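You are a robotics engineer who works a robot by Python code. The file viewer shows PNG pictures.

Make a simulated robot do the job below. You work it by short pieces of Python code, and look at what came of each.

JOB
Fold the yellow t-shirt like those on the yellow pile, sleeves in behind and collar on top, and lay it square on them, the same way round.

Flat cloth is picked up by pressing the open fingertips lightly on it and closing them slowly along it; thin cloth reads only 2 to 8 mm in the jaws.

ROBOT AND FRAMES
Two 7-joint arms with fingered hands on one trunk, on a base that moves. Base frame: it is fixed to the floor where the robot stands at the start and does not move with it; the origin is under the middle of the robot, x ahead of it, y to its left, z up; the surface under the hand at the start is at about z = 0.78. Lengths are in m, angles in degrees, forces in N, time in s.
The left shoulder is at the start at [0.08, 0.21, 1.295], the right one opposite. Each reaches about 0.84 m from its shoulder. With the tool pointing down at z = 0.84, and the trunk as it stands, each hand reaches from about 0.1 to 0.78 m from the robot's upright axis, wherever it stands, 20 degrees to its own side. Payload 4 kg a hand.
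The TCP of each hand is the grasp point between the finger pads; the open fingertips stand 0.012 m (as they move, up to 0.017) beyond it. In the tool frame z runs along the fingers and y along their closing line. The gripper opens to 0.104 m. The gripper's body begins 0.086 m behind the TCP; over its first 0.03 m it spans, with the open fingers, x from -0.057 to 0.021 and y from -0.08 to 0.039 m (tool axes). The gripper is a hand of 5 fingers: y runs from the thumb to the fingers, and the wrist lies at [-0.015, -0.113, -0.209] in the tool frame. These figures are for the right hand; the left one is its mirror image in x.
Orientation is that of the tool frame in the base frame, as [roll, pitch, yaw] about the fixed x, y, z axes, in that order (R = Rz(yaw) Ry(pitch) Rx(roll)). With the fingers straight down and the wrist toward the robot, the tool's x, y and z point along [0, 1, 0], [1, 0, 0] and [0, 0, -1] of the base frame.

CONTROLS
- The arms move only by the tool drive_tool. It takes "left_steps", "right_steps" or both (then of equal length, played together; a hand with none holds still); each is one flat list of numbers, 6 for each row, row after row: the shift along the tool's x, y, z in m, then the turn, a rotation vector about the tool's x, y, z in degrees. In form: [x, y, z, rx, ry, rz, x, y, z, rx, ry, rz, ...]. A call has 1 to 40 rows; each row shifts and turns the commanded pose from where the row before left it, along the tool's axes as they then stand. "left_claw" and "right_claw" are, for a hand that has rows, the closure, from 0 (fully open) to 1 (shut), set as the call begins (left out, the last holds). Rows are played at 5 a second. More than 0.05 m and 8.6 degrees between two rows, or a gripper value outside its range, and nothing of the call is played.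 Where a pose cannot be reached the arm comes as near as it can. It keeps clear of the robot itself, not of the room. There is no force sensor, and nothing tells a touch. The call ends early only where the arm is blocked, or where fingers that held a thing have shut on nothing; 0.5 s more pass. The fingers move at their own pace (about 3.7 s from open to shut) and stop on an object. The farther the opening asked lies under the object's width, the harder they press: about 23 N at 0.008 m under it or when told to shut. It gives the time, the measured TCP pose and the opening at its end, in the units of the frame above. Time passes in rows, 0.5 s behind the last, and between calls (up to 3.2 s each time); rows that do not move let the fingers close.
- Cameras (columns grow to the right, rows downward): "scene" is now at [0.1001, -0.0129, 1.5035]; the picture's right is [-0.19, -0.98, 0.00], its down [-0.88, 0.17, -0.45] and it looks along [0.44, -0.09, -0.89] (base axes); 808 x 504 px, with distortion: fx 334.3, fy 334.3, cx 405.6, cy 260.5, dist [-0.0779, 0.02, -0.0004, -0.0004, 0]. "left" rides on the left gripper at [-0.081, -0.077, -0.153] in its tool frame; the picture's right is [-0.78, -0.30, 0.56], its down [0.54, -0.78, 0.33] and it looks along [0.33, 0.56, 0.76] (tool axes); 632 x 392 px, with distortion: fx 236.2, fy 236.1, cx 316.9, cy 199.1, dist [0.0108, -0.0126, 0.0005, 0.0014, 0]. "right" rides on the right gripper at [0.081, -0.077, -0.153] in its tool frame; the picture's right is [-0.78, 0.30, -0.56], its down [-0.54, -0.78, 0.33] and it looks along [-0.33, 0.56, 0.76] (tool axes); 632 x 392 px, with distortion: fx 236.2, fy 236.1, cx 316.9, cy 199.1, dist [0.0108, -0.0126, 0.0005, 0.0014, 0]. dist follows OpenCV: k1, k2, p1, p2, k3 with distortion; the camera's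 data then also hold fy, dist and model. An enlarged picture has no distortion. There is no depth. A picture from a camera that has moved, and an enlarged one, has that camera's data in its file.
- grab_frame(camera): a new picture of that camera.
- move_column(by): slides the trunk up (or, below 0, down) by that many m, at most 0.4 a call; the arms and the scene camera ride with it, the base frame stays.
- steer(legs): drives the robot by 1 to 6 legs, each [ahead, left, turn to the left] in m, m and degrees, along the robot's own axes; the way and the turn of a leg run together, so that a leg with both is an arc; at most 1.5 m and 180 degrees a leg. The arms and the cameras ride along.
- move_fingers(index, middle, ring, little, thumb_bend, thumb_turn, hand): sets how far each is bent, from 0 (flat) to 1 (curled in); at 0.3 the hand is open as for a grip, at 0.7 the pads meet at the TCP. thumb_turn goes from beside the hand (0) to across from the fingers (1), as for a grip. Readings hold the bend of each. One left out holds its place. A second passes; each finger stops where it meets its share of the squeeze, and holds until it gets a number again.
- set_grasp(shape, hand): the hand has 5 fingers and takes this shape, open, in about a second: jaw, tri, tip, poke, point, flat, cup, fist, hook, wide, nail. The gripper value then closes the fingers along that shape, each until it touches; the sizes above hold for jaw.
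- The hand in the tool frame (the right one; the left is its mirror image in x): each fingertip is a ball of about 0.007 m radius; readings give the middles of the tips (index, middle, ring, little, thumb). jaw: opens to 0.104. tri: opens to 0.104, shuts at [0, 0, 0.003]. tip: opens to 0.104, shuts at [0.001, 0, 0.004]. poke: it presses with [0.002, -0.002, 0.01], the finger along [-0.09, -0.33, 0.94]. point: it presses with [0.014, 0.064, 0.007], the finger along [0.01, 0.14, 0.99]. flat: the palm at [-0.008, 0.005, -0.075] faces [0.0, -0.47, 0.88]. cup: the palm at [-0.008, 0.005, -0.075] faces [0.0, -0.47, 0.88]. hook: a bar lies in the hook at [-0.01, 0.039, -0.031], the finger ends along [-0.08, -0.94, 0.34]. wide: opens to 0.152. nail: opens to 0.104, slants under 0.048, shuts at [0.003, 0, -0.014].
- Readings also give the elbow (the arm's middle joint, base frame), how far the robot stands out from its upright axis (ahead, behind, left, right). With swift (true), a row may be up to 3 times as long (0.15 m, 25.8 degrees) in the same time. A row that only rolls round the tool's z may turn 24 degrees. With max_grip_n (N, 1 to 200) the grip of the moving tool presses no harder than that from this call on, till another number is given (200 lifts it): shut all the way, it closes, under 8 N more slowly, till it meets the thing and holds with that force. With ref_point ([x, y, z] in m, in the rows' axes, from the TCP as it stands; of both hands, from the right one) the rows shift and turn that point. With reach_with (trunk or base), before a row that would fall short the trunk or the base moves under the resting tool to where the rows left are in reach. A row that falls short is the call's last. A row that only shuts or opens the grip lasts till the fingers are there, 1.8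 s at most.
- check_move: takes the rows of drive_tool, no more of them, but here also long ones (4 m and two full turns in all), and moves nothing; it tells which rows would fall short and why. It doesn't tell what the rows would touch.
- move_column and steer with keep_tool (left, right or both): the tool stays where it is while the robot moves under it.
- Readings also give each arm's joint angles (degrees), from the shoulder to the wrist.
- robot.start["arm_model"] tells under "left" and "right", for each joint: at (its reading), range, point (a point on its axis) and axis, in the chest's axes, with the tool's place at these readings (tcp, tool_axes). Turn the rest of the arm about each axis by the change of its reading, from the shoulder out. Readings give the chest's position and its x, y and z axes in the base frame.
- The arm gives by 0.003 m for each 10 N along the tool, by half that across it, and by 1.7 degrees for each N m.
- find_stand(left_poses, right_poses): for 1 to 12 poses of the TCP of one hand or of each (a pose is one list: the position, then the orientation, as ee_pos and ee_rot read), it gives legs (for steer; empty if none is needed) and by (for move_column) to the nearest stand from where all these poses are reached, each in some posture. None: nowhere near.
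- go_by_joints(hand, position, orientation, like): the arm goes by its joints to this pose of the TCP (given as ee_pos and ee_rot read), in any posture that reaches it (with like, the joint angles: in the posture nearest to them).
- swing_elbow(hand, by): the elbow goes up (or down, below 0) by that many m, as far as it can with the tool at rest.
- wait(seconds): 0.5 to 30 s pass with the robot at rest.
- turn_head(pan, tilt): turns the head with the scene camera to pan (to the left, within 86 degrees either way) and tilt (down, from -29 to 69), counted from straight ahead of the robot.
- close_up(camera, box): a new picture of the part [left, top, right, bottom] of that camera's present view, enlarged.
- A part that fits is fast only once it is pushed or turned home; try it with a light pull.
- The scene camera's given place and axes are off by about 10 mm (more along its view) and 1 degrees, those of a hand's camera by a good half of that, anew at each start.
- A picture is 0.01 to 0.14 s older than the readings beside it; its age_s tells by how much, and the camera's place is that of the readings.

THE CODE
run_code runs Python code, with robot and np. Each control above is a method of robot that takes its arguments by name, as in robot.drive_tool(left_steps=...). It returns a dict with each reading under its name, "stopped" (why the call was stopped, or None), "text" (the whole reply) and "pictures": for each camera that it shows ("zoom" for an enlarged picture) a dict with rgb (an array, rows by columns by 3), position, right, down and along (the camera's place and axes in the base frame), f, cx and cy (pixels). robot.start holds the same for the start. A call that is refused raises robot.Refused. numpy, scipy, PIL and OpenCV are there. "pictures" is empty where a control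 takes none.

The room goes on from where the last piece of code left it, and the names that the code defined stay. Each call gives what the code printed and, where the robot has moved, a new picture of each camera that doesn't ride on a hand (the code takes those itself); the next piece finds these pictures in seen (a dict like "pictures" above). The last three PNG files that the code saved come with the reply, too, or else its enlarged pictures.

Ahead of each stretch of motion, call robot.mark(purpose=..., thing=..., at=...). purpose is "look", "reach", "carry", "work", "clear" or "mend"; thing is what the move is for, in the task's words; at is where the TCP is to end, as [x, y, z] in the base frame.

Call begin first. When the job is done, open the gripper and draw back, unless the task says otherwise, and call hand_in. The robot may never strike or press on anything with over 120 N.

Request:
begin()

```text
The code runs in /workdir/runs/start0.
t: 0.0
left_ee_pos: [0.4365, 0.2668, 1.0858]
left_ee_rot: [-179.9, 0.0, 90.0]
left_grip_width: 0.1037
left_shape: jaw
left_bend: [0.3, 0.3, 0.3, 0.3, 0.3, 0.97]
left_fingertips: [[-0.005, 0.0578, 0.0036], [0.0109, 0.0592, 0.004], [0.0284, 0.0599, 0.0003], [0.0426, 0.0572, -0.0195], [-0.0004, -0.0587, 0.0016]]
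left_joint angles: [59.1, 40.4, -50.4, 122.8, 34.4, -104.7, 17.1]
left_elbow: [0.162, 0.376, 1.058]
right_ee_pos: [0.5532, -0.1736, 0.9981]
right_ee_rot: [-179.9, 0.0, 90.0]
right_grip_width: 0.1037
right_shape: jaw
right_bend: [0.3, 0.3, 0.3, 0.3, 0.3, 0.97]
right_fingertips: [[0.0062, 0.0579, 0.0034], [-0.0103, 0.0599, 0.0038], [-0.0284, 0.0591, 0.0007], [-0.0426, 0.0569, -0.0186], [-0.0004, -0.0596, 0.0025]]
right_joint angles: [3.6, 28.2, -9.1, 96.5, 0.8, -87.5, 6.0]
right_elbow: [0.204, -0.221, 1.021]
trunk travel left (down, up): [-0.67, 0.17]
robot x, y, heading: [0.0018, -0.0023, -0.1]
stands out: [0.63, 0.27, 0.45, 0.28]
chest position: [0.0015, 0.0003, 1.2961]
chest axes: [[1.0, 0.0, -0.0011], [0.0, 1.0, -0.0003], [0.0011, 0.0003, 1.0]]
head pan, tilt: [-11.0, 63.2]
at 0 s; pictures: scene
```

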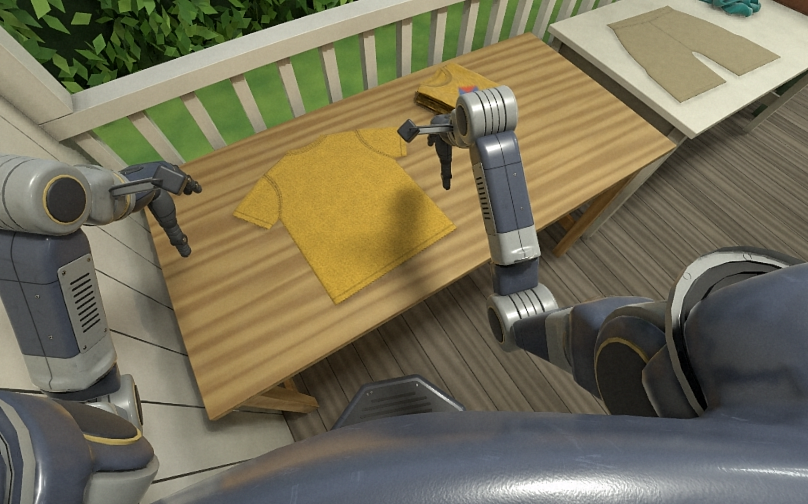

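```python
import numpy as np, cv2, os
from PIL import Image
print(robot.start.keys())
print({k:(v if k!='rgb' else v.shape) for k,v in robot.start['pictures']['scene'].items()})
def save(p,name,scale=1):
    im=Image.fromarray(p['rgb'])
    if scale!=1: im=im.resize((int(im.width*scale),int(im.height*scale)),Image.LANCZOS)
    im.save(name)
r=robot.grab_frame(camera='right'); pr0=r['pictures']['right']; save(pr0,'r0.png',2)
print({k:(v if k!='rgb' else v.shape) for k,v in pr0.items()})
r=robot.grab_frame(camera='left'); pl0=r['pictures']['left']; save(pl0,'l0.png',2)
r=robot.close_up(camera='scene',box=[200,30,540,320]); z0=r['pictures']['zoom']; save(z0,'z0.png')
print({k:(v if k!='rgb' else v.shape) for k,v in z0.items()})
print(robot.start['arm_model'])
```

```text
dict_keys(['stopped', 'text', 't', 'left_ee_pos', 'left_ee_rot', 'left_grip_width', 'left_shape', 'left_bend', 'left_fingertips', 'left_joint angles', 'left_elbow', 'right_ee_pos', 'right_ee_rot', 'right_grip_width', 'right_shape', 'right_bend', 'right_fingertips', 'right_joint angles', 'right_elbow', 'trunk travel left (down, up)', 'robot x, y, heading', 'stands out', 'chest position', 'chest axes', 'head pan, tilt', 'pictures', 'arm_model'])
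{'position': array([ 0.1001, -0.0129,  1.5035]), 'right': array([-1.903e-01, -9.817e-01,  5.000e-04]), 'down': array([-0.8768,  0.1697, -0.4498]), 'along': array([ 0.4415, -0.086 , -0.8931]), 'f': 334.3, 'cx': 405.6, 'cy': 260.5, 'fy': 334.3, 'dist': array([-0.0779,  0.02  , -0.0004, -0.0004,  0.    ]), 'model': 'radial', 'age_s': 0.046, 'rgb': (504, 808, 3)}
{'position': array([ 0.4771, -0.0921,  1.151 ]), 'right': array([ 0.2957, -0.776 ,  0.5572]), 'down': array([-0.7759, -0.5353, -0.3336]), 'along': array([ 0.5571, -0.3337, -0.7604]), 'f': 236.2, 'cx': 316.9, 'cy': 199.1, 'fy': 236.1, 'dist': array([ 0.0108, -0.0126,  0.0005,  0.0014,  0.    ]), 'model': 'radial', 'age_s': 0.047, 'rgb': (392, 632, 3)}
{'position': array([ 0.1001, -0.0129,  1.5035]), 'right': array([-1.903e-01, -9.817e-01,  5.000e-04]), 'down': array([-0.8768,  0.1697, -0.4498]), 'along': array([ 0.4415, -0.086 , -0.8931]), 'f': 554.9, 'cx': 467.5, 'cy': 404.6, 'age_s': 0.046, 'rgb': (507, 808, 3)}
{'left': {'at': [59.09, 40.39, -50.43, 122.77, 34.43, -104.72, 17.06], 'range': [[-107.0, 107.0], [-66.0, 124.0], [-147.0, 147.0], [2.0, 147.0], [-164.0, 164.0], [-115.0, 115.0], [-172.0, 172.0]], 'point': [[0.0784, 0.2096, 0.0691], [0.0785, 0.2097, -0.0009], [0.1086, 0.2597, -0.0694], [0.1605, 0.3761, -0.2375], [0.2011, 0.3393, -0.1562], [0.3204, 0.2813, -0.0012], [0.3625, 0.2813, -0.0571]], 'axis': [[-0.0011, -0.0003, 1.0], [0.858, -0.5137, 0.0008], [-0.3338, -0.5562, 0.7611], [0.2456, -0.8308, -0.4994], [-0.5845, 0.2841, -0.76], [-0.2347, -0.9559, -0.1768], [-0.6027, 0.0004, 0.798]], 'slides': [False, False, False, False, False, False, False], 'tcp': [0.434, 0.2662, -0.2103], 'tool_axes': [[0.0006, 1.0, 0.0], [1.0, -0.0006, 0.001], [0.001, 0.0, -1.0]]}, 'right': {'at': [3.63, 28.23, -9.11, 96.46, 0.82, -87.5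, 6.05], 'range': [[-107.0, 107.0], [-66.0, 124.0], [-147.0, 147.0], [2.0, 147.0], [-164.0, 164.0], [-115.0, 115.0], [-172.0, 172.0]], 'point': [[0.0784, -0.2104, 0.069], [0.0785, -0.2103, -0.001], [0.1211, -0.213, -0.0803], [0.2029, -0.2213, -0.2745], [0.2701, -0.2108, -0.2039], [0.4372, -0.1893, -0.0888], [0.4794, -0.1893, -0.1447]], 'axis': [[0.0011, 0.0003, -1.0], [-0.0634, -0.998, -0.0003], [0.473, -0.0298, -0.8806], [0.0765, -0.9943, 0.0747], [0.8189, 0.1054, 0.5642], [0.0846, -0.9944, 0.0629], [0.6029, 0.0008, -0.7978]], 'slides': [False, False, False, False, False, False, False], 'tcp': [0.5509, -0.1742, -0.2979], 'tool_axes': [[-0.0006, 1.0, 0.0006], [1.0, 0.0006, 0.0013], [0.0013, 0.0006, -1.0]]}}
at 0 s; pictures: r0.png, l0.png, z0.png
```

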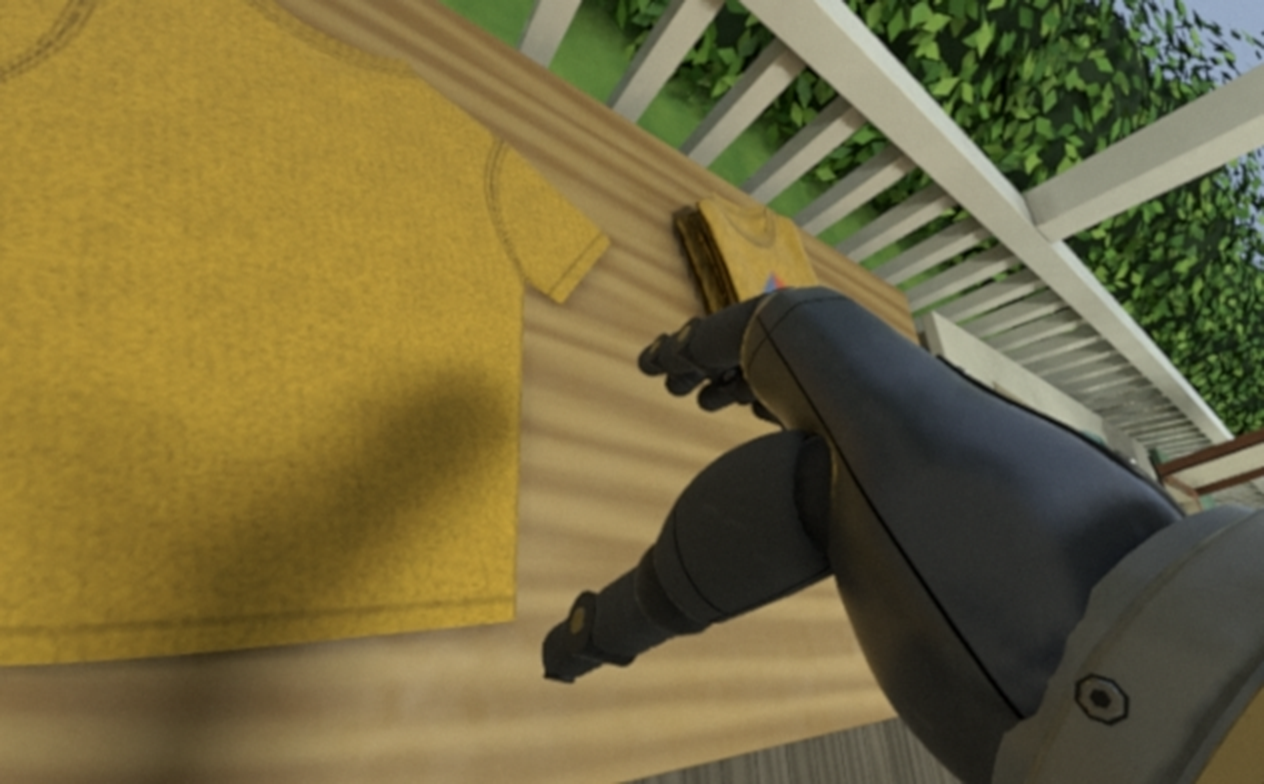

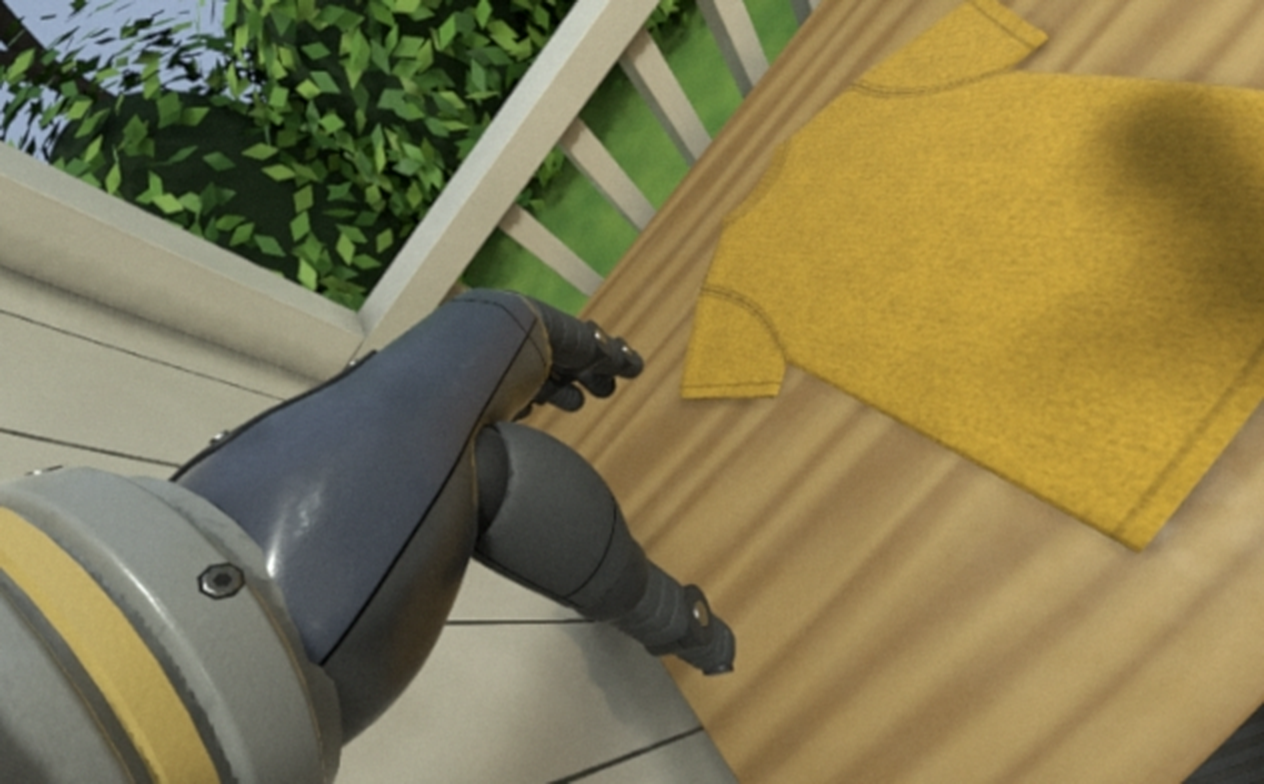

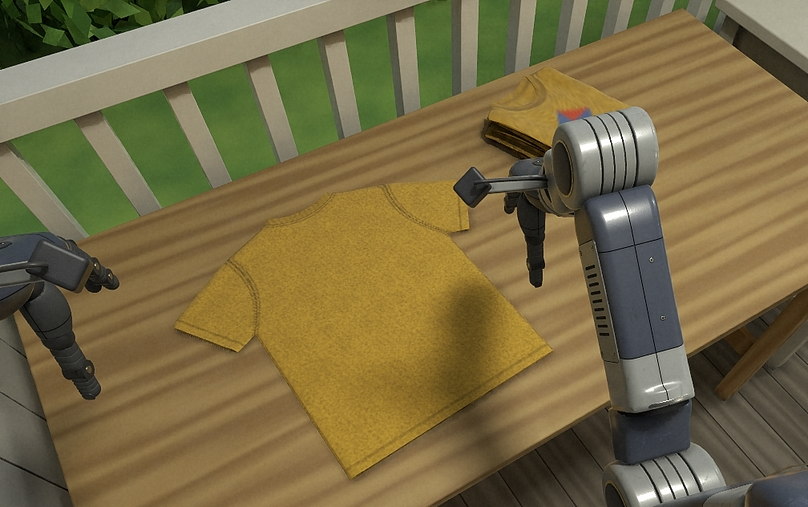

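```python
from scipy.spatial.transform import Rotation as Rot
def camK(p):
    K=np.array([[p['f'],0,p['cx']],[0,p.get('fy',p['f']),p['cy']],[0,0,1]]); d=np.array(p.get('dist',np.zeros(5)),float)
    R=np.array([p['right'],p['down'],p['along']]); 
    u,s,vt=np.linalg.svd(R); R=u@vt
    return K,d,R,np.array(p['position'])
def proj(p,P):
    K,d,R,c=camK(p); P=np.asarray(P,float).reshape(-1,3)
    Q=(P-c)@R.T
    x=Q[:,0]/Q[:,2]; y=Q[:,1]/Q[:,2]; r2=x*x+y*y
    k=1+d[0]*r2+d[1]*r2**2+d[4]*r2**3
    xd=x*k+2*d[2]*x*y+d[3]*(r2+2*x*x); yd=y*k+d[2]*(r2+2*y*y)+2*d[3]*x*y
    uv=np.stack([K[0,0]*xd+K[0,2],K[1,1]*yd+K[1,2]],1)
    uv[(Q[:,2]<=0.01)|(r2>3.5)]=-1000
    return uv
def ray(p,uv):
    K,d,R,c=camK(p)
    n=cv2.undistortPointsIter(np.array(uv,float).reshape(-1,1,2),K,d,None,None,(3,100,1e-9)).reshape(-1,2)
    v=np.c_[n,np.ones(len(n))]@R
    return c,v/np.linalg.norm(v,axis=1,keepdims=True)
def onz(p,uv,z):
    c,v=ray(p,uv); return c+v*((z-c[2])/v[:,2])[:,None]
def tri(obs):
    A=np.zeros((3,3));b=np.zeros(3); rs=[]
    for p,uv in obs:
        c,v=ray(p,[uv]); v=v[0]; M=np.eye(3)-np.outer(v,v); A+=M; b+=M@c; rs.append((M,c))
    X=np.linalg.solve(A,b); return X,[np.linalg.norm(M@(X-c)) for M,c in rs]
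def ortho(p,z=0.78,xr=(0.2,0.95),yr=(-0.7,0.45),s=1000,grid=True,name=None,step=0.05):
    W=int(round((yr[1]-yr[0])*s)); H=int(round((xr[1]-xr[0])*s))
    yy=yr[1]-(np.arange(W))/s; xx=xr[1]-(np.arange(H))/s
    Y,X=np.meshgrid(yy,xx)
    uv=proj(p,np.stack([X.ravel(),Y.ravel(),np.full(X.size,z)],1)).astype(np.float32)
    im=cv2.remap(np.ascontiguousarray(p['rgb']),uv[:,0].reshape(H,W),uv[:,1].reshape(H,W),cv2.INTER_CUBIC)
    if grid:
        ov=im.copy()
        for x in np.arange(np.ceil(xr[0]/step)*step,xr[1],step):
            r=int(round((xr[1]-x)*s)); cv2.line(ov,(0,r),(W,r),(255,255,255),1)
        for y in np.arange(np.ceil(yr[0]/step)*step,yr[1],step):
            c=int(round((yr[1]-y)*s)); cv2.line(ov,(c,0),(c,H),(255,255,255),1)
        im=cv2.addWeighted(im,0.75,ov,0.25,0)
        for x in np.arange(np.ceil(xr[0]/step)*step,xr[1],step):
            r=int(round((xr[1]-x)*s)); cv2.putText(im,'%.2f'%x,(2,r-2),0,0.4,(0,255,255),1)
        for y in np.arange(np.ceil(yr[0]/step)*step,yr[1],step):
            c=int(round((yr[1]-y)*s)); cv2.putText(im,'%.2f'%y,(c+2,12),0,0.4,(0,255,255),1)
    if name: Image.fromarray(im).save(name)
    return im
ps0=robot.start['pictures']['scene']
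ortho(ps0,name='o0.png',xr=(0.15,0.95),yr=(-0.9,0.45))
ortho(pr0,name='o1.png',xr=(0.15,0.95),yr=(-0.9,0.45))
r=robot.close_up(camera='scene',box=[400,45,530,130]); z1=r['pictures']['zoom']; save(z1,'z1.png',1.5)
```

```text
at 0 s; pictures: o0.png, o1.png, z1.png
```

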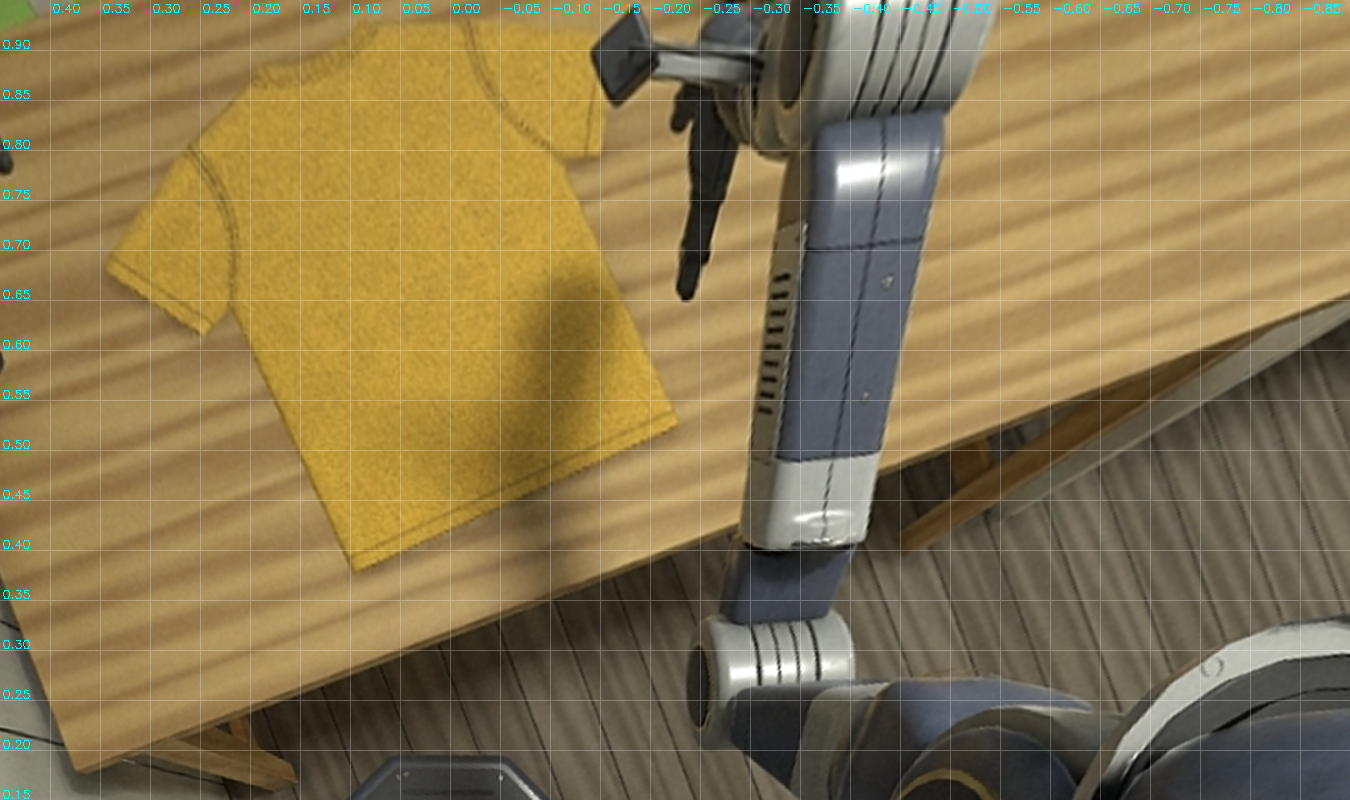

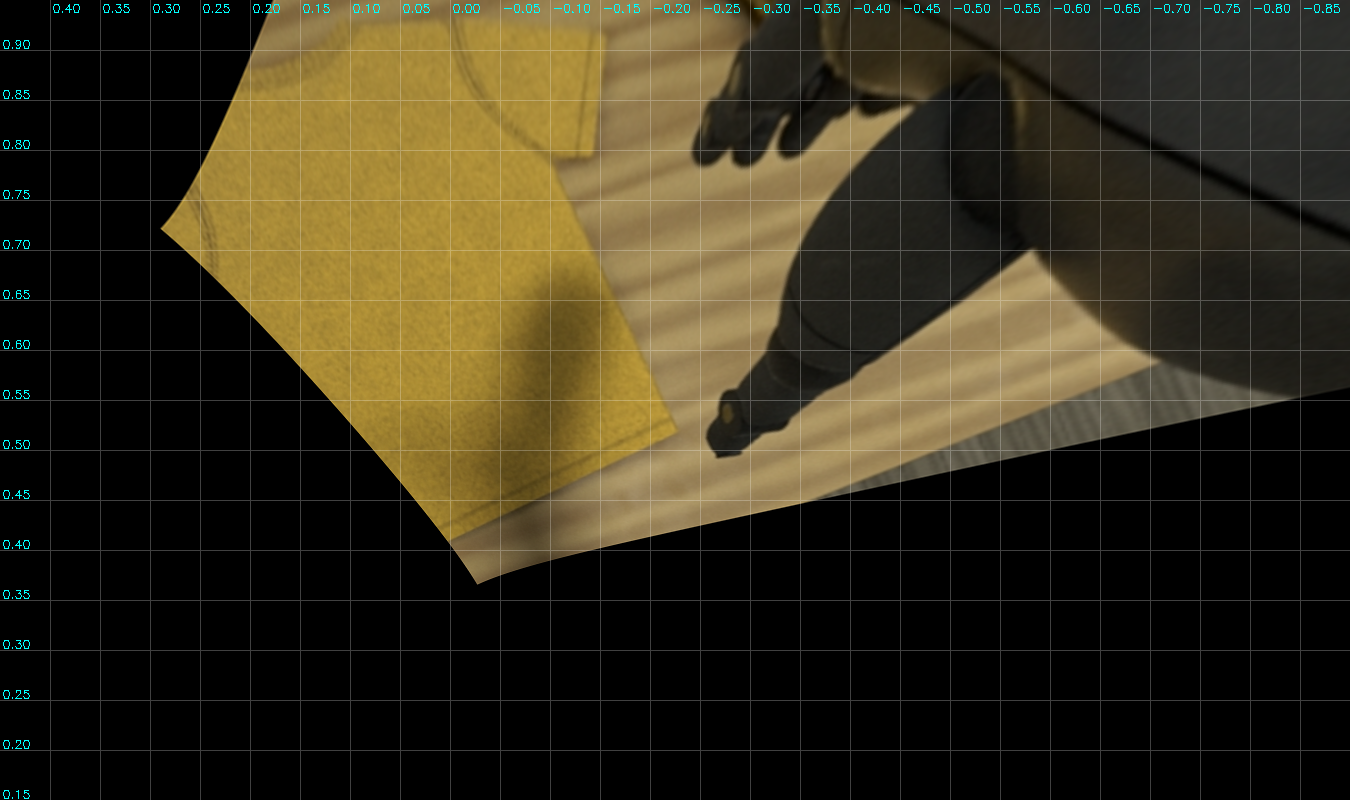

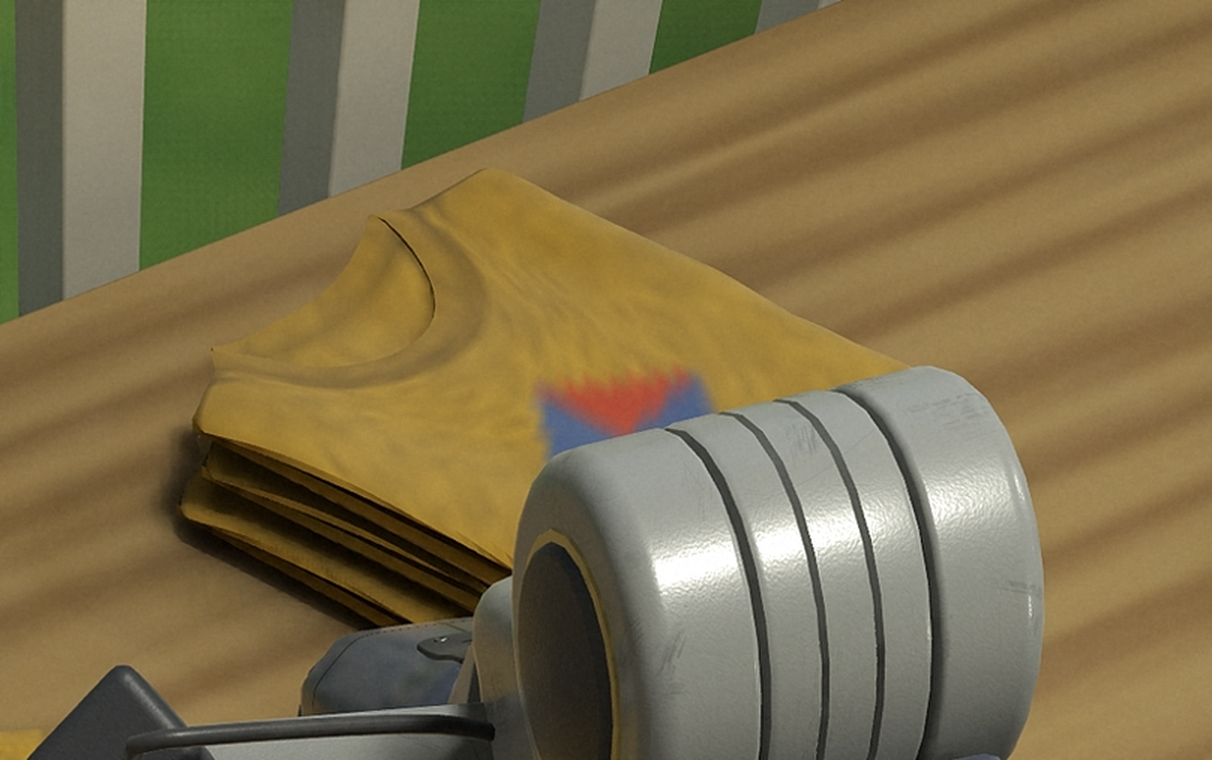

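```python
ortho(ps0,name='o0.png',xr=(0.1,1.5),yr=(-1.3,0.6),s=700,step=0.1)
print(tri([(z0,(552,351)),(pr0,(514/2,620/2))]))
print(tri([(z0,(353,478)),(pl0,(1141/2,550/2))]))
print(tri([(z0,(175,327)),(pl0,(682/2,398/2))]))
print(tri([(z0,(238,352)),(pl0,(779/2,397/2))]))
print(tri([(z0,(469,229)),(pl0,(1047/2,38/2)),(pr0,(561/2,303/2))]))
for uv in [(552,351),(353,478),(175,327),(238,352),(469,229),(259,335),(450,232),(229,260),(384,184),(268,221),(333,192)]:
    print(uv,onz(z0,[uv],0.782).round(3))
r=robot.close_up(camera='right',box=[310,70,450,170]); z2=r['pictures']['zoom']; save(z2,'z2.png',1.5)
```

```text
(array([ 0.5174762 , -0.22433666,  0.79034424]), [np.float64(2.0861849897980422e-05), np.float64(2.086184989805223e-05)])
(array([0.35982577, 0.08870486, 0.81995303]), [np.float64(0.0027042248022008217), np.float64(0.0027042248022008117)])
(array([0.59544691, 0.29455016, 0.88051921]), [np.float64(0.0032420207123391165), np.float64(0.003242020712339035)])
(array([0.55989035, 0.22208467, 0.85047286]), [np.float64(0.0034844345231014083), np.float64(0.0034844345231014187)])
(array([ 0.74874767, -0.13896436,  0.82271918]), [np.float64(0.0034377359403964082), np.float64(0.009507430831506687), np.float64(0.007974557351872693)])
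(552, 351) [[ 0.522 -0.227  0.782]]
(353, 478) [[0.376 0.092 0.782]]
(175, 327) [[0.677 0.341 0.782]]
(238, 352) [[0.612 0.245 0.782]]
(469, 229) [[ 0.791 -0.15   0.782]]
(259, 335) [[0.637 0.213 0.782]]
(450, 232) [[ 0.79  -0.116  0.782]]
(229, 260) [[0.799 0.258 0.782]]
(384, 184) [[ 0.927 -0.019  0.782]]
(268, 221) [[0.875 0.191 0.782]]
(333, 192) [[0.924 0.074 0.782]]
at 0 s; pictures: o0.png, z2.png
```

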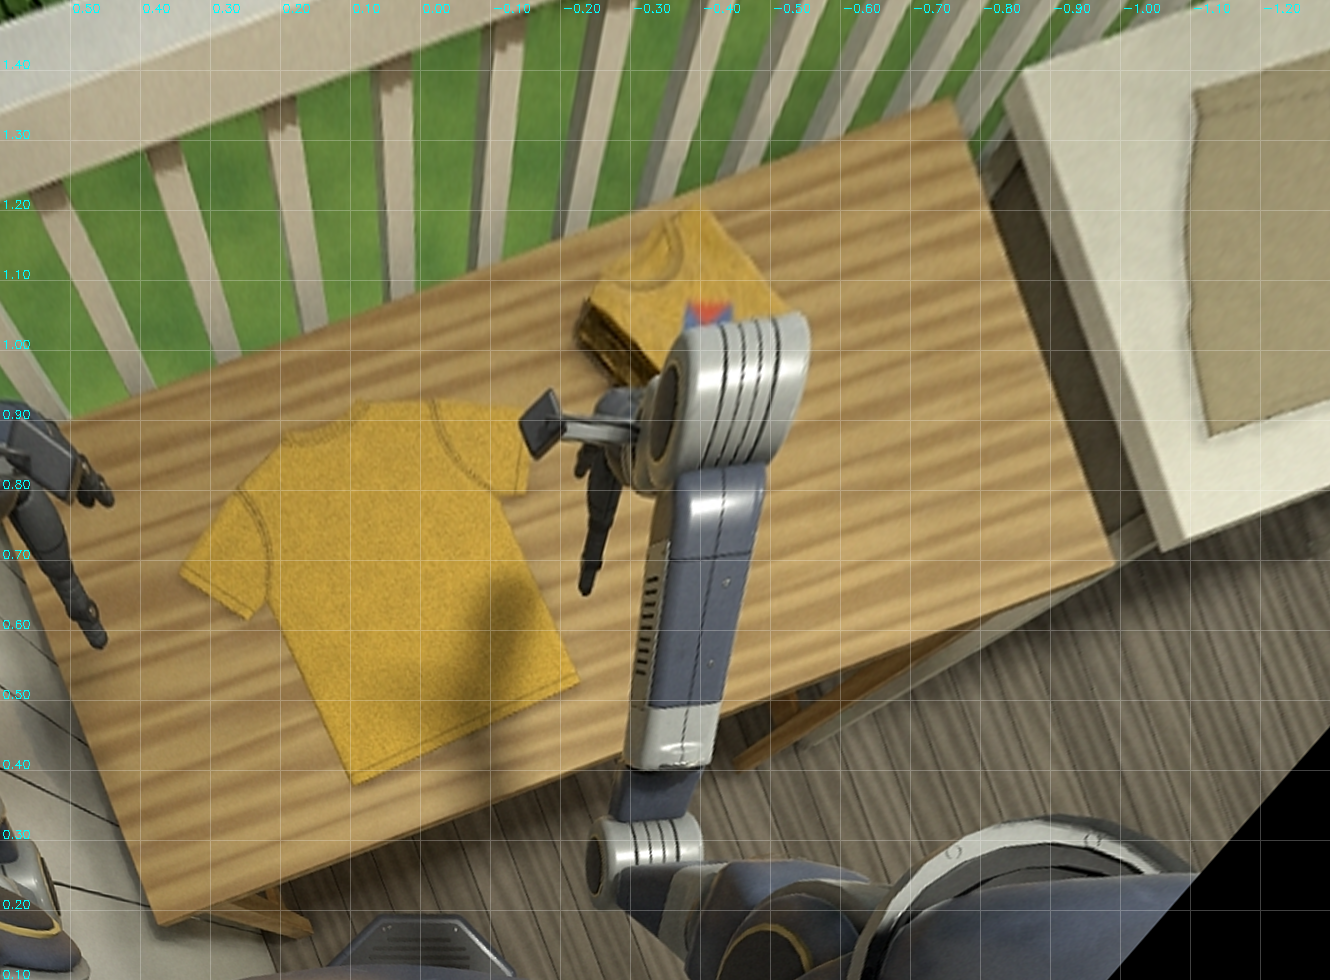

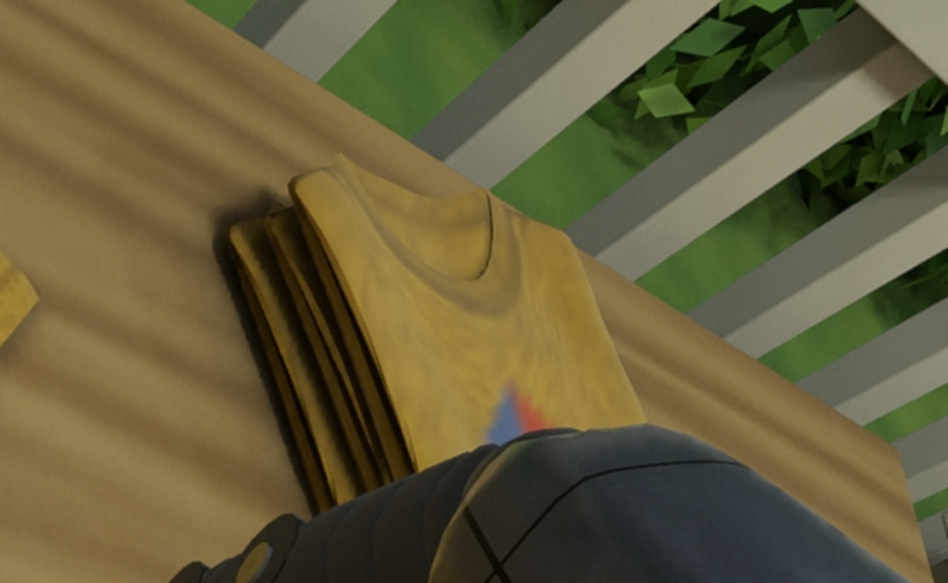

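```python
r=robot.close_up(camera='scene',box=[190,300,490,480]); z3=r['pictures']['zoom']; save(z3,'z3.png',1.3)
r=robot.close_up(camera='scene',box=[500,120,760,300]); z4=r['pictures']['zoom']; save(z4,'z4.png',1.3)
for uv in [(318,405),(560,255),(400,376),(365,385),(425,378)]:
    print(uv,[onz(ps0,[uv],z).round(3) for z in (0,0.25)])
print(onz(ps0,[(212,420),(675,146),(529,33),(400,313)],0.78))
ortho(pl0,name='o1.png',xr=(0.15,1.0),yr=(-0.5,0.6))
```

```text
(318, 405) [array([[0.246, 0.333, 0.   ]]), array([[0.222, 0.275, 0.25 ]])]
(560, 255) [array([[ 0.723, -0.947,  0.   ]]), array([[ 0.619, -0.792,  0.25 ]])]
(400, 376) [array([[ 0.299, -0.028,  0.   ]]), array([[ 0.266, -0.025,  0.25 ]])]
(365, 385) [array([[0.29 , 0.127, 0.   ]]), array([[0.259, 0.103, 0.25 ]])]
(425, 378) [array([[ 0.27 , -0.132,  0.   ]]), array([[ 0.242, -0.112,  0.25 ]])]
[[ 0.17796667  0.36946743  0.78      ]
 [ 0.69078823 -0.98625315  0.78      ]
 [ 1.35009633 -0.75107459  0.78      ]
 [ 0.33031172 -0.04505613  0.78      ]]
at 0 s; pictures: z3.png, z4.png, o1.png
```

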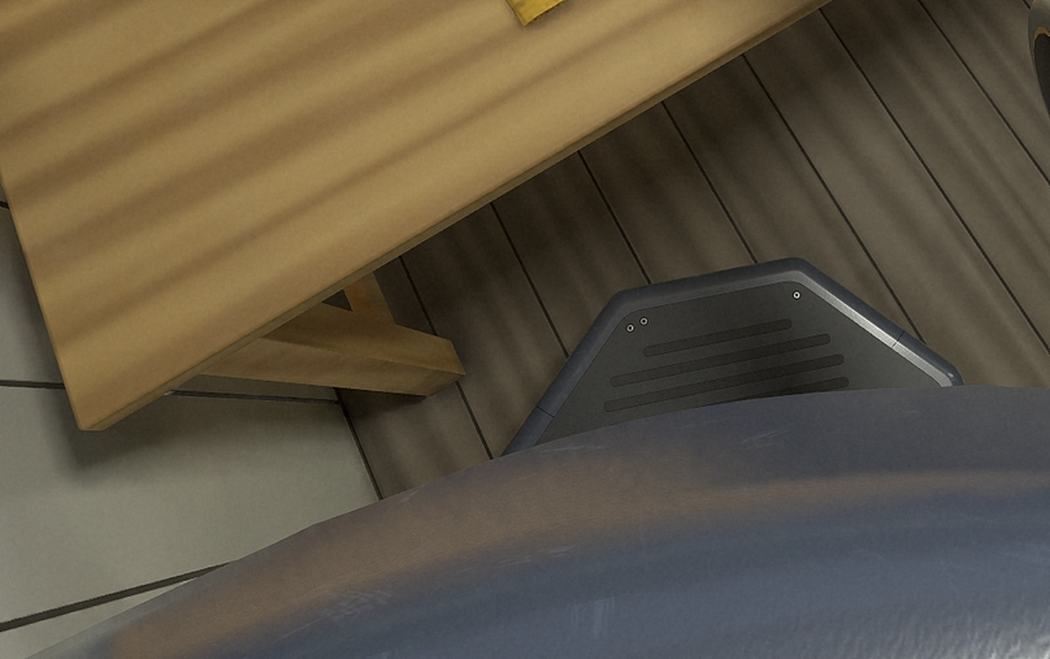

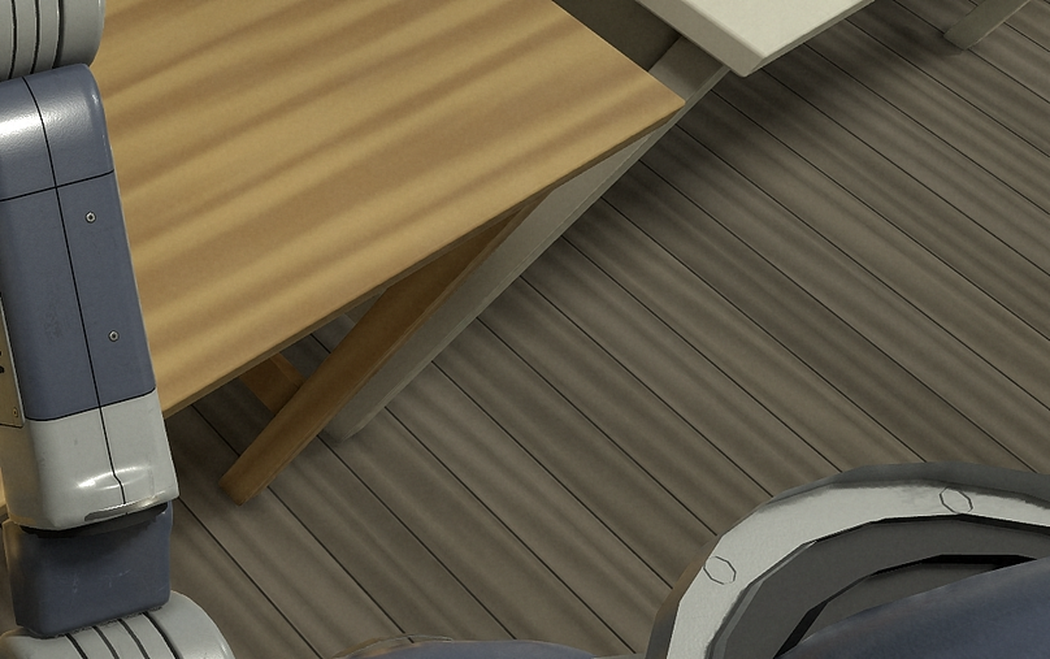

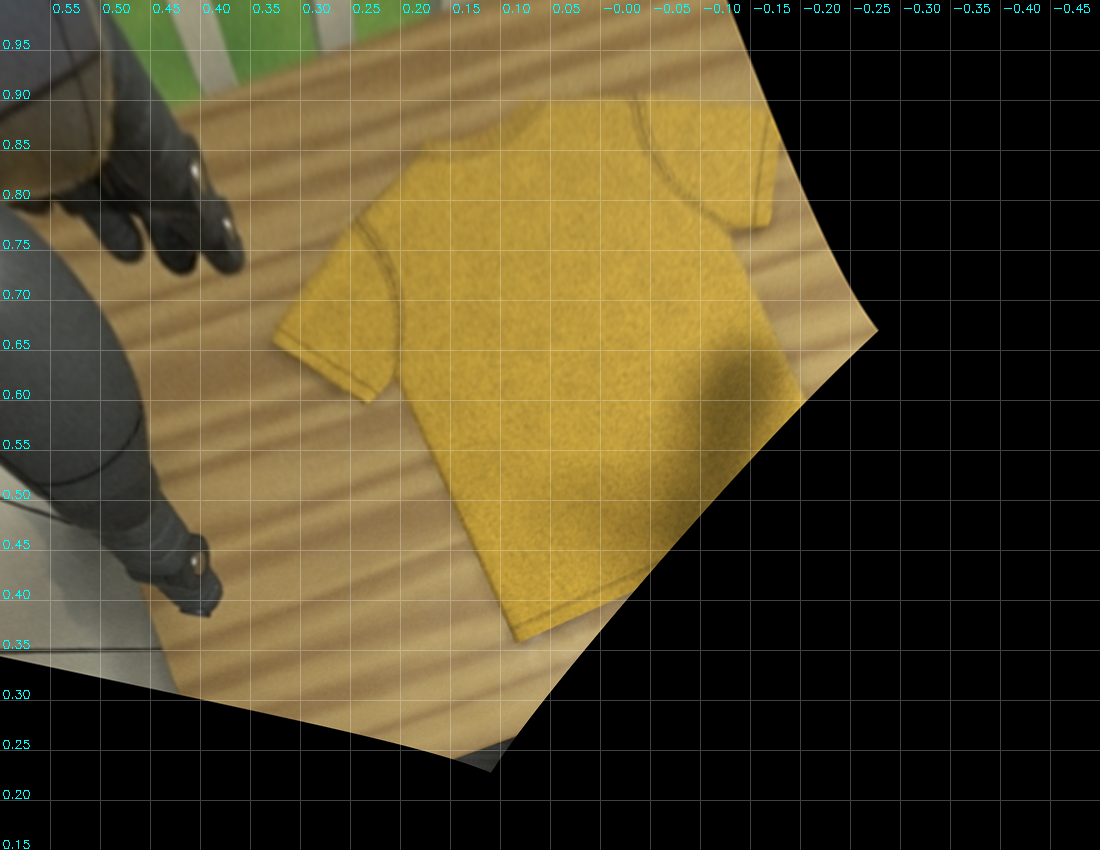

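```python
print('wall',onz(z3,[(337/1.3,393/1.3),(383/1.3,498/1.3)],0.0))
s2=z2['rgb'].shape[1]/948*1.0
print(z2['rgb'].shape,z1['rgb'].shape)
for a,b in [((213,348),(340,153)),((378,215),(487,189)),((487,168),(568,235)),((195,425),(290,185)),((180,510),(230,232))]:
    print(tri([(z1,np.array(a)/1.5),(z2,np.array(b)/1.5)]))
print(onz(z1,np.array([(195,425),(487,168),(910,367),(515,565)])/1.5,0.83))
AM=robot.start['arm_model']
def fk(side,q):
    m=AM[side]; R=np.eye(3); t=np.zeros(3); pts=[]; axs=[]
    for i in range(7):
        a=np.array(m['axis'][i]); a/=np.linalg.norm(a); p=np.array(m['point'][i])
        pts.append(R@p+t); axs.append(R@a)
        Ri=Rot.from_rotvec(a*np.radians(q[i]-m['at'][i])).as_matrix()
        t=R@(p-Ri@p)+t; R=R@Ri
    return R@np.array(m['tcp'])+t, R@np.array(m['tool_axes']).T, np.array(pts), np.array(axs)
def ik(side,P,Rm,q0,iters=150,margin=3):
    m=AM[side]; rg=np.array(m['range']); q=np.array(q0,float)
    for k in range(iters):
        p,R,pts,axs=fk(side,q)
        e=np.r_[P-p,0.3*Rot.from_matrix(Rm@R.T).as_rotvec()]
        if np.linalg.norm(e)<2e-4: break
        J=np.vstack([np.cross(axs,p-pts).T,0.3*axs.T])
        act=np.ones(7)
        for _ in range(3):
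            Jw=J*act
            dq=Jw.T@np.linalg.solve(Jw@Jw.T+1e-4*np.eye(6),e)
            bad=((q<=rg[:,0]+margin+1e-6)&(dq<0))|((q>=rg[:,1]-margin-1e-6)&(dq>0))
            if not bad.any(): break
            act[bad]=0
        dq=np.degrees(dq); dq*=min(1,10/np.abs(dq).max()) if np.abs(dq).max()>0 else 1
        q=np.clip(q+dq,rg[:,0]+margin,rg[:,1]-margin)
    return q,np.linalg.norm(e),pts
def Rtool(yaw,pitch=0,roll=0):
    # yaw: heading of tool y (thumb->fingers); pitch: tool z leans toward +y; roll: tool z leans toward +x
    a=np.radians(yaw); y=np.array([np.cos(a),np.sin(a),0]); z=np.array([0,0,-1.]); x=np.cross(y,z)
    return np.c_[x,y,z]@Rot.from_euler('x',-pitch,degrees=True).as_matrix()@Rot.from_euler('y',roll,degrees=True).as_matrix()
def test(side,P,Rm,dz=0):
    q,e,pts=ik(side,np.array(P)-[0,0,1.296+dz],Rm,AM['right']['at'] if side=='right' else AM['left']['at'])
    print(side,P,'err %.4f'%e,q.round(0),'elbow',(pts[3]+[0,0,1.296+dz]).round(2))
for dz in (0,-0.08):
  print(dz)
  test('right',[0.30,0.16,0.79],Rtool(90),dz); test('right',[0.30,0.02,0.79],Rtool(90),dz)
  test('left',[0.65,0.25,0.79],Rtool(-90),dz); test('left',[0.65,-0.07,0.79],Rtool(-90),dz)
  test('left',[0.65,0.25,0.79],Rtool(-60),dz); test('left',[0.65,-0.07,0.79],Rtool(-60),dz)
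  test('left',[0.76,0.07,0.80],Rtool(0),dz); test('left',[0.76,0.07,0.80],Rtool(-45),dz);test('left',[0.73,-0.08,0.80],Rtool(-90),dz)
```

```text
wall [[0.2449532  0.4853977  0.        ]
 [0.12043893 0.43460382 0.        ]]
(389, 632, 3) (507, 808, 3)
(array([ 1.01295234, -0.22855313,  0.85465608]), [np.float64(0.004964677632282638), np.float64(0.004964677632282485)])
(array([ 1.09377701, -0.30995981,  0.84514903]), [np.float64(0.005988793127376517), np.float64(0.005988793127376594)])
(array([ 1.10672133, -0.35715756,  0.85013942]), [np.float64(0.004791556629823723), np.float64(0.004791556629823756)])
(array([ 0.98052957, -0.21553083,  0.84863336]), [np.float64(0.004667555365885031), np.float64(0.00466755536588484)])
(array([ 0.97747925, -0.21075995,  0.81684   ]), [np.float64(0.0042002557361354295), np.float64(0.004200255736135534)])
[[ 1.0044764  -0.22596797  0.83      ]
 [ 1.13304214 -0.37101532  0.83      ]
 [ 0.98581115 -0.49648235  0.83      ]
 [ 0.9085796  -0.3227664   0.83      ]]
0
right [0.3, 0.16, 0.79] err 0.0000 [-21.  15. -35.  73.  34. -57. -44.] elbow [ 0.14 -0.2   1.  ]
right [0.3, 0.02, 0.79] err 0.0000 [ -3.  -4. -22.  90.  34. -73. -72.] elbow [ 0.04 -0.22  1.  ]
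left [0.65, 0.25, 0.79] err 0.0614 [  16.   62.  -47.    5.   82.  -70. -116.] elbow [0.32 0.3  1.14]
left [0.65, -0.07, 0.79] err 0.0661 [-15.  61. -46.   5.  86. -52. -93.] elbow [0.33 0.16 1.14]
left [0.65, 0.25, 0.79] err 0.0205 [ 17.  59. -45.   5.  85. -57. -95.] elbow [0.31 0.3  1.13]
left [0.65, -0.07, 0.79] err 0.0279 [-17.  60. -46.   5.  82. -37. -64.] elbow [0.32 0.15 1.13]
left [0.76, 0.07, 0.8] err 0.0462 [-10.  61. -50.   5.  28. -26.  29.] elbow [0.33 0.18 1.14]
left [0.76, 0.07, 0.8] err 0.0694 [ -4.  62. -39.   5.  73. -34. -61.] elbow [0.34 0.21 1.14]
left [0.73, -0.08, 0.8] err 0.1228 [-14.  64. -41.   5.  81. -49. -93.] elbow [0.34 0.16 1.15]
-0.08
right [0.3, 0.16, 0.79] err 0.0001 [-20.  17. -34.  86.  31. -70. -36.] elbow [ 0.15 -0.19  0.92]
right [0.3, 0.02, 0.79] err 0.0001 [ -3.  -1. -23. 103.  32. -85. -62.] elbow [ 0.06 -0.22  0.92]
left [0.65, 0.25, 0.79] err 0.0363 [  17.   68.  -48.    5.   82.  -79. -112.] elbow [0.34 0.3  1.09]
left [0.65, -0.07, 0.79] err 0.0397 [-14.  68. -47.   5.  85. -60. -88.] elbow [0.35 0.16 1.09]
left [0.65, 0.25, 0.79] err 0.0000 [ 22.  63. -47.  16.  81. -65. -84.] elbow [0.32 0.32 1.07]
left [0.65, -0.07, 0.79] err 0.0000 [-15.  66. -48.   7.  78. -46. -56.] elbow [0.34 0.15 1.08]
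left [0.76, 0.07, 0.8] err 0.0171 [-10.  68. -48.   5.  31. -35.  24.] elbow [0.35 0.17 1.09]
left [0.76, 0.07, 0.8] err 0.0423 [ -3.  69. -40.   5.  70. -42. -55.] elbow [0.35 0.21 1.09]
left [0.73, -0.08, 0.8] err 0.0987 [-14.  70. -41.   5.  79. -56. -88.] elbow [0.35 0.16 1.1 ]
at 0 s; pictures: none, as the robot has not moved
```

```python
for dz in (-0.08,-0.14):
  print(dz)
  test('right',[0.30,0.16,0.79],Rtool(90),dz); test('right',[0.30,0.03,0.80],Rtool(90,30),dz)
  test('left',[0.63,0.25,0.79],Rtool(-90,0,15),dz); test('left',[0.63,0.10,0.93],Rtool(-90,-15,15),dz);test('left',[0.63,-0.05,0.80],Rtool(-90,-30,15),dz)
  test('left',[0.63,0.25,0.79],Rtool(-75,0,10),dz); test('left',[0.63,-0.05,0.80],Rtool(-90,-20,25),dz)
  test('left',[0.31,0.07,0.79],Rtool(0),dz);test('left',[0.31,0.07,0.79],Rtool(-20),dz); test('left',[0.74,0.07,0.81],Rtool(0),dz); test('left',[0.74,0.07,0.81],Rtool(0,10),dz)
  test('right',[0.72,-0.1,0.79],Rtool(90,0,-25),dz);test('right',[0.72,-0.1,0.79],Rtool(70,0,-20),dz)
```

```text
-0.08
right [0.3, 0.16, 0.79] err 0.0001 [-20.  17. -34.  86.  31. -70. -36.] elbow [ 0.15 -0.19  0.92]
right [0.3, 0.03, 0.8] err 0.0000 [  4.  -8. -11.  95.  66. -82. -90.] elbow [ 0.02 -0.21  0.92]
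left [0.63, 0.25, 0.79] err 0.0000 [  27.   60.  -53.   25.   86.  -72. -114.] elbow [0.3  0.34 1.05]
left [0.63, 0.1, 0.93] err 0.0000 [ 17.  69. -59.  53.  69. -78. -70.] elbow [0.34 0.31 1.1 ]
left [0.63, -0.05, 0.8] err 0.0048 [-25.  71. -62.   5.  62. -59. -69.] elbow [0.34 0.11 1.11]
left [0.63, 0.25, 0.79] err 0.0000 [ 30.  57. -53.  32.  81. -67. -94.] elbow [0.28 0.35 1.04]
left [0.63, -0.05, 0.8] err 0.0000 [ -7.  63. -69.  36.  59. -51. -62.] elbow [0.34 0.2  1.07]
left [0.31, 0.07, 0.79] err 0.0000 [ 42. -47. -47. 118. -31. -45.  -2.] elbow [-0.1   0.07  1.02]
left [0.31, 0.07, 0.79] err 0.0002 [ 45. -44. -42. 120.  -6. -53. -38.] elbow [-0.09  0.06  1.01]
left [0.74, 0.07, 0.81] err 0.0001 [ -9.  68. -49.   9.  31. -39.  25.] elbow [0.35 0.18 1.09]
left [0.74, 0.07, 0.81] err 0.0000 [ -1.  58. -54.  28.  14. -37.  42.] elbow [0.33 0.22 1.05]
right [0.72, -0.1, 0.79] err 0.0114 [   1.   65.  -15.    5.   61.  -54. -121.] elbow [ 0.34 -0.22  1.07]
right [0.72, -0.1, 0.79] err 0.0000 [ -1.  62. -14.  12.  50. -47. -92.] elbow [ 0.33 -0.21  1.06]
-0.14
right [0.3, 0.16, 0.79] err 0.0000 [-21.  22. -33.  93.  32. -80. -30.] elbow [ 0.17 -0.19  0.87]
right [0.3, 0.03, 0.8] err 0.0000 [  4.  -7. -12. 105.  65. -87. -79.] elbow [ 0.02 -0.21  0.86]
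left [0.63, 0.25, 0.79] err 0.0000 [  32.   62.  -53.   36.   84.  -77. -104.] elbow [0.29 0.36 1.  ]
left [0.63, 0.1, 0.93] err 0.0000 [ 16.  74. -56.  55.  70. -85. -67.] elbow [0.35 0.31 1.06]
left [0.63, -0.05, 0.8] err 0.0001 [-20.  74. -63.  16.  60. -68. -64.] elbow [0.35 0.13 1.07]
left [0.63, 0.25, 0.79] err 0.0000 [ 34.  59. -53.  42.  78. -73. -85.] elbow [0.28 0.36 0.99]
left [0.63, -0.05, 0.8] err 0.0000 [ -4.  66. -68.  44.  58. -59. -58.] elbow [0.35 0.21 1.03]
left [0.31, 0.07, 0.79] err 0.0000 [  75.   25. -135.  127.  -16.  -92.   63.] elbow [0.1  0.35 0.89]
left [0.31, 0.07, 0.79] err 0.0000 [ 42. -40. -49. 129. -13. -66. -28.] elbow [-0.08  0.09  0.93]
left [0.74, 0.07, 0.81] err 0.0001 [ -3.  68. -49.  24.  29. -51.  28.] elbow [0.35 0.21 1.03]
left [0.74, 0.07, 0.81] err 0.0000 [  3.  60. -53.  39.  16. -47.  39.] elbow [0.33 0.24 1.  ]
right [0.72, -0.1, 0.79] err 0.0000 [   2.   67.  -15.   13.   57.  -62. -112.] elbow [ 0.35 -0.23  1.02]
right [0.72, -0.1, 0.79] err 0.0000 [  2.  60. -16.  28.  44. -57. -81.] elbow [ 0.33 -0.22  0.99]
at 0 s; pictures: none, as the robot has not moved
```

```python
def show(r,keys=('left_ee_pos','left_ee_rot','left_grip_width','right_ee_pos','right_ee_rot','right_grip_width','robot x, y, heading','chest position','stopped')):
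    print(' | '.join('%s %s'%(k,r.get(k)) for k in keys))
robot.mark(purpose='reach',thing='yellow t-shirt',at=[0.76,-0.12,0.998])
r=robot.steer(legs=[[0.145,-0.208,23.5]]); last=r
print(r['text'])
```

```text
t: 2.4
left_ee_pos: [0.4766, 0.2392, 1.0856]
left_ee_rot: [-179.9, 0.0, 112.9]
left_grip_width: 0.1037
left_shape: jaw
left_bend: [0.3, 0.3, 0.3, 0.3, 0.3, 0.97]
left_fingertips: [[-0.005, 0.0578, 0.0036], [0.0109, 0.0592, 0.004], [0.0284, 0.0599, 0.0003], [0.0426, 0.0572, -0.0195], [-0.0004, -0.0587, 0.0016]]
left_joint angles: [59.1, 40.4, -50.4, 122.7, 34.4, -104.7, 17.0]
left_elbow: [0.181, 0.233, 1.058]
right_ee_pos: [0.7556, -0.1213, 0.9983]
right_ee_rot: [-179.9, 0.0, 113.0]
right_grip_width: 0.1037
right_shape: jaw
right_bend: [0.3, 0.3, 0.3, 0.3, 0.3, 0.97]
right_fingertips: [[0.0062, 0.0579, 0.0034], [-0.0103, 0.0599, 0.0038], [-0.0284, 0.0591, 0.0007], [-0.0426, 0.0569, -0.0186], [-0.0004, -0.0596, 0.0025]]
right_joint angles: [3.6, 28.2, -9.1, 96.5, 0.8, -87.6, 6.0]
right_elbow: [0.453, -0.301, 1.021]
trunk travel left (down, up): [-0.67, 0.17]
robot x, y, heading: [0.179, -0.1766, 23.1]
stands out: [0.63, 0.27, 0.45, 0.28]
chest position: [0.1797, -0.176, 1.2961]
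chest axes: [[0.9209, 0.3898, -0.0009], [-0.3898, 0.9209, -0.0004], [0.0006, 0.0007, 1.0]]
head pan, tilt: [-11.0, 63.2]
at 2 s; pictures: scene
```

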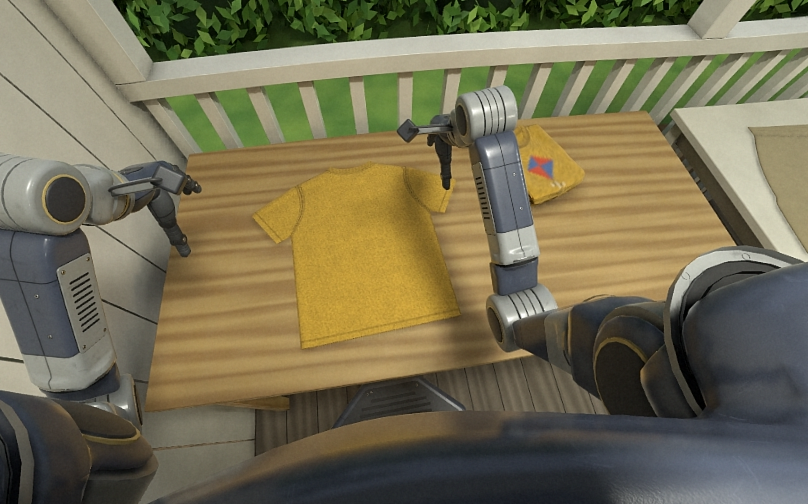

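```python
ps1=seen['scene']
pr1=robot.grab_frame(camera='right')['pictures']['right']
pl1=robot.grab_frame(camera='left')['pictures']['left']
z5=robot.close_up(camera='scene',box=[485,110,615,215])['pictures']['zoom']; save(z5,'z5.png',1.5)
z6=robot.close_up(camera='scene',box=[230,140,490,360])['pictures']['zoom']
a=np.vstack([pr1['rgb'],pl1['rgb']]); Image.fromarray(a).resize((a.shape[1]*3//2,a.shape[0]*3//2),Image.LANCZOS).save('h.png')
ortho(ps1,name='o0.png',xr=(0.15,1.2),yr=(-0.75,0.45))
```

```text
at 2 s; pictures: z5.png, h.png, o0.png
```

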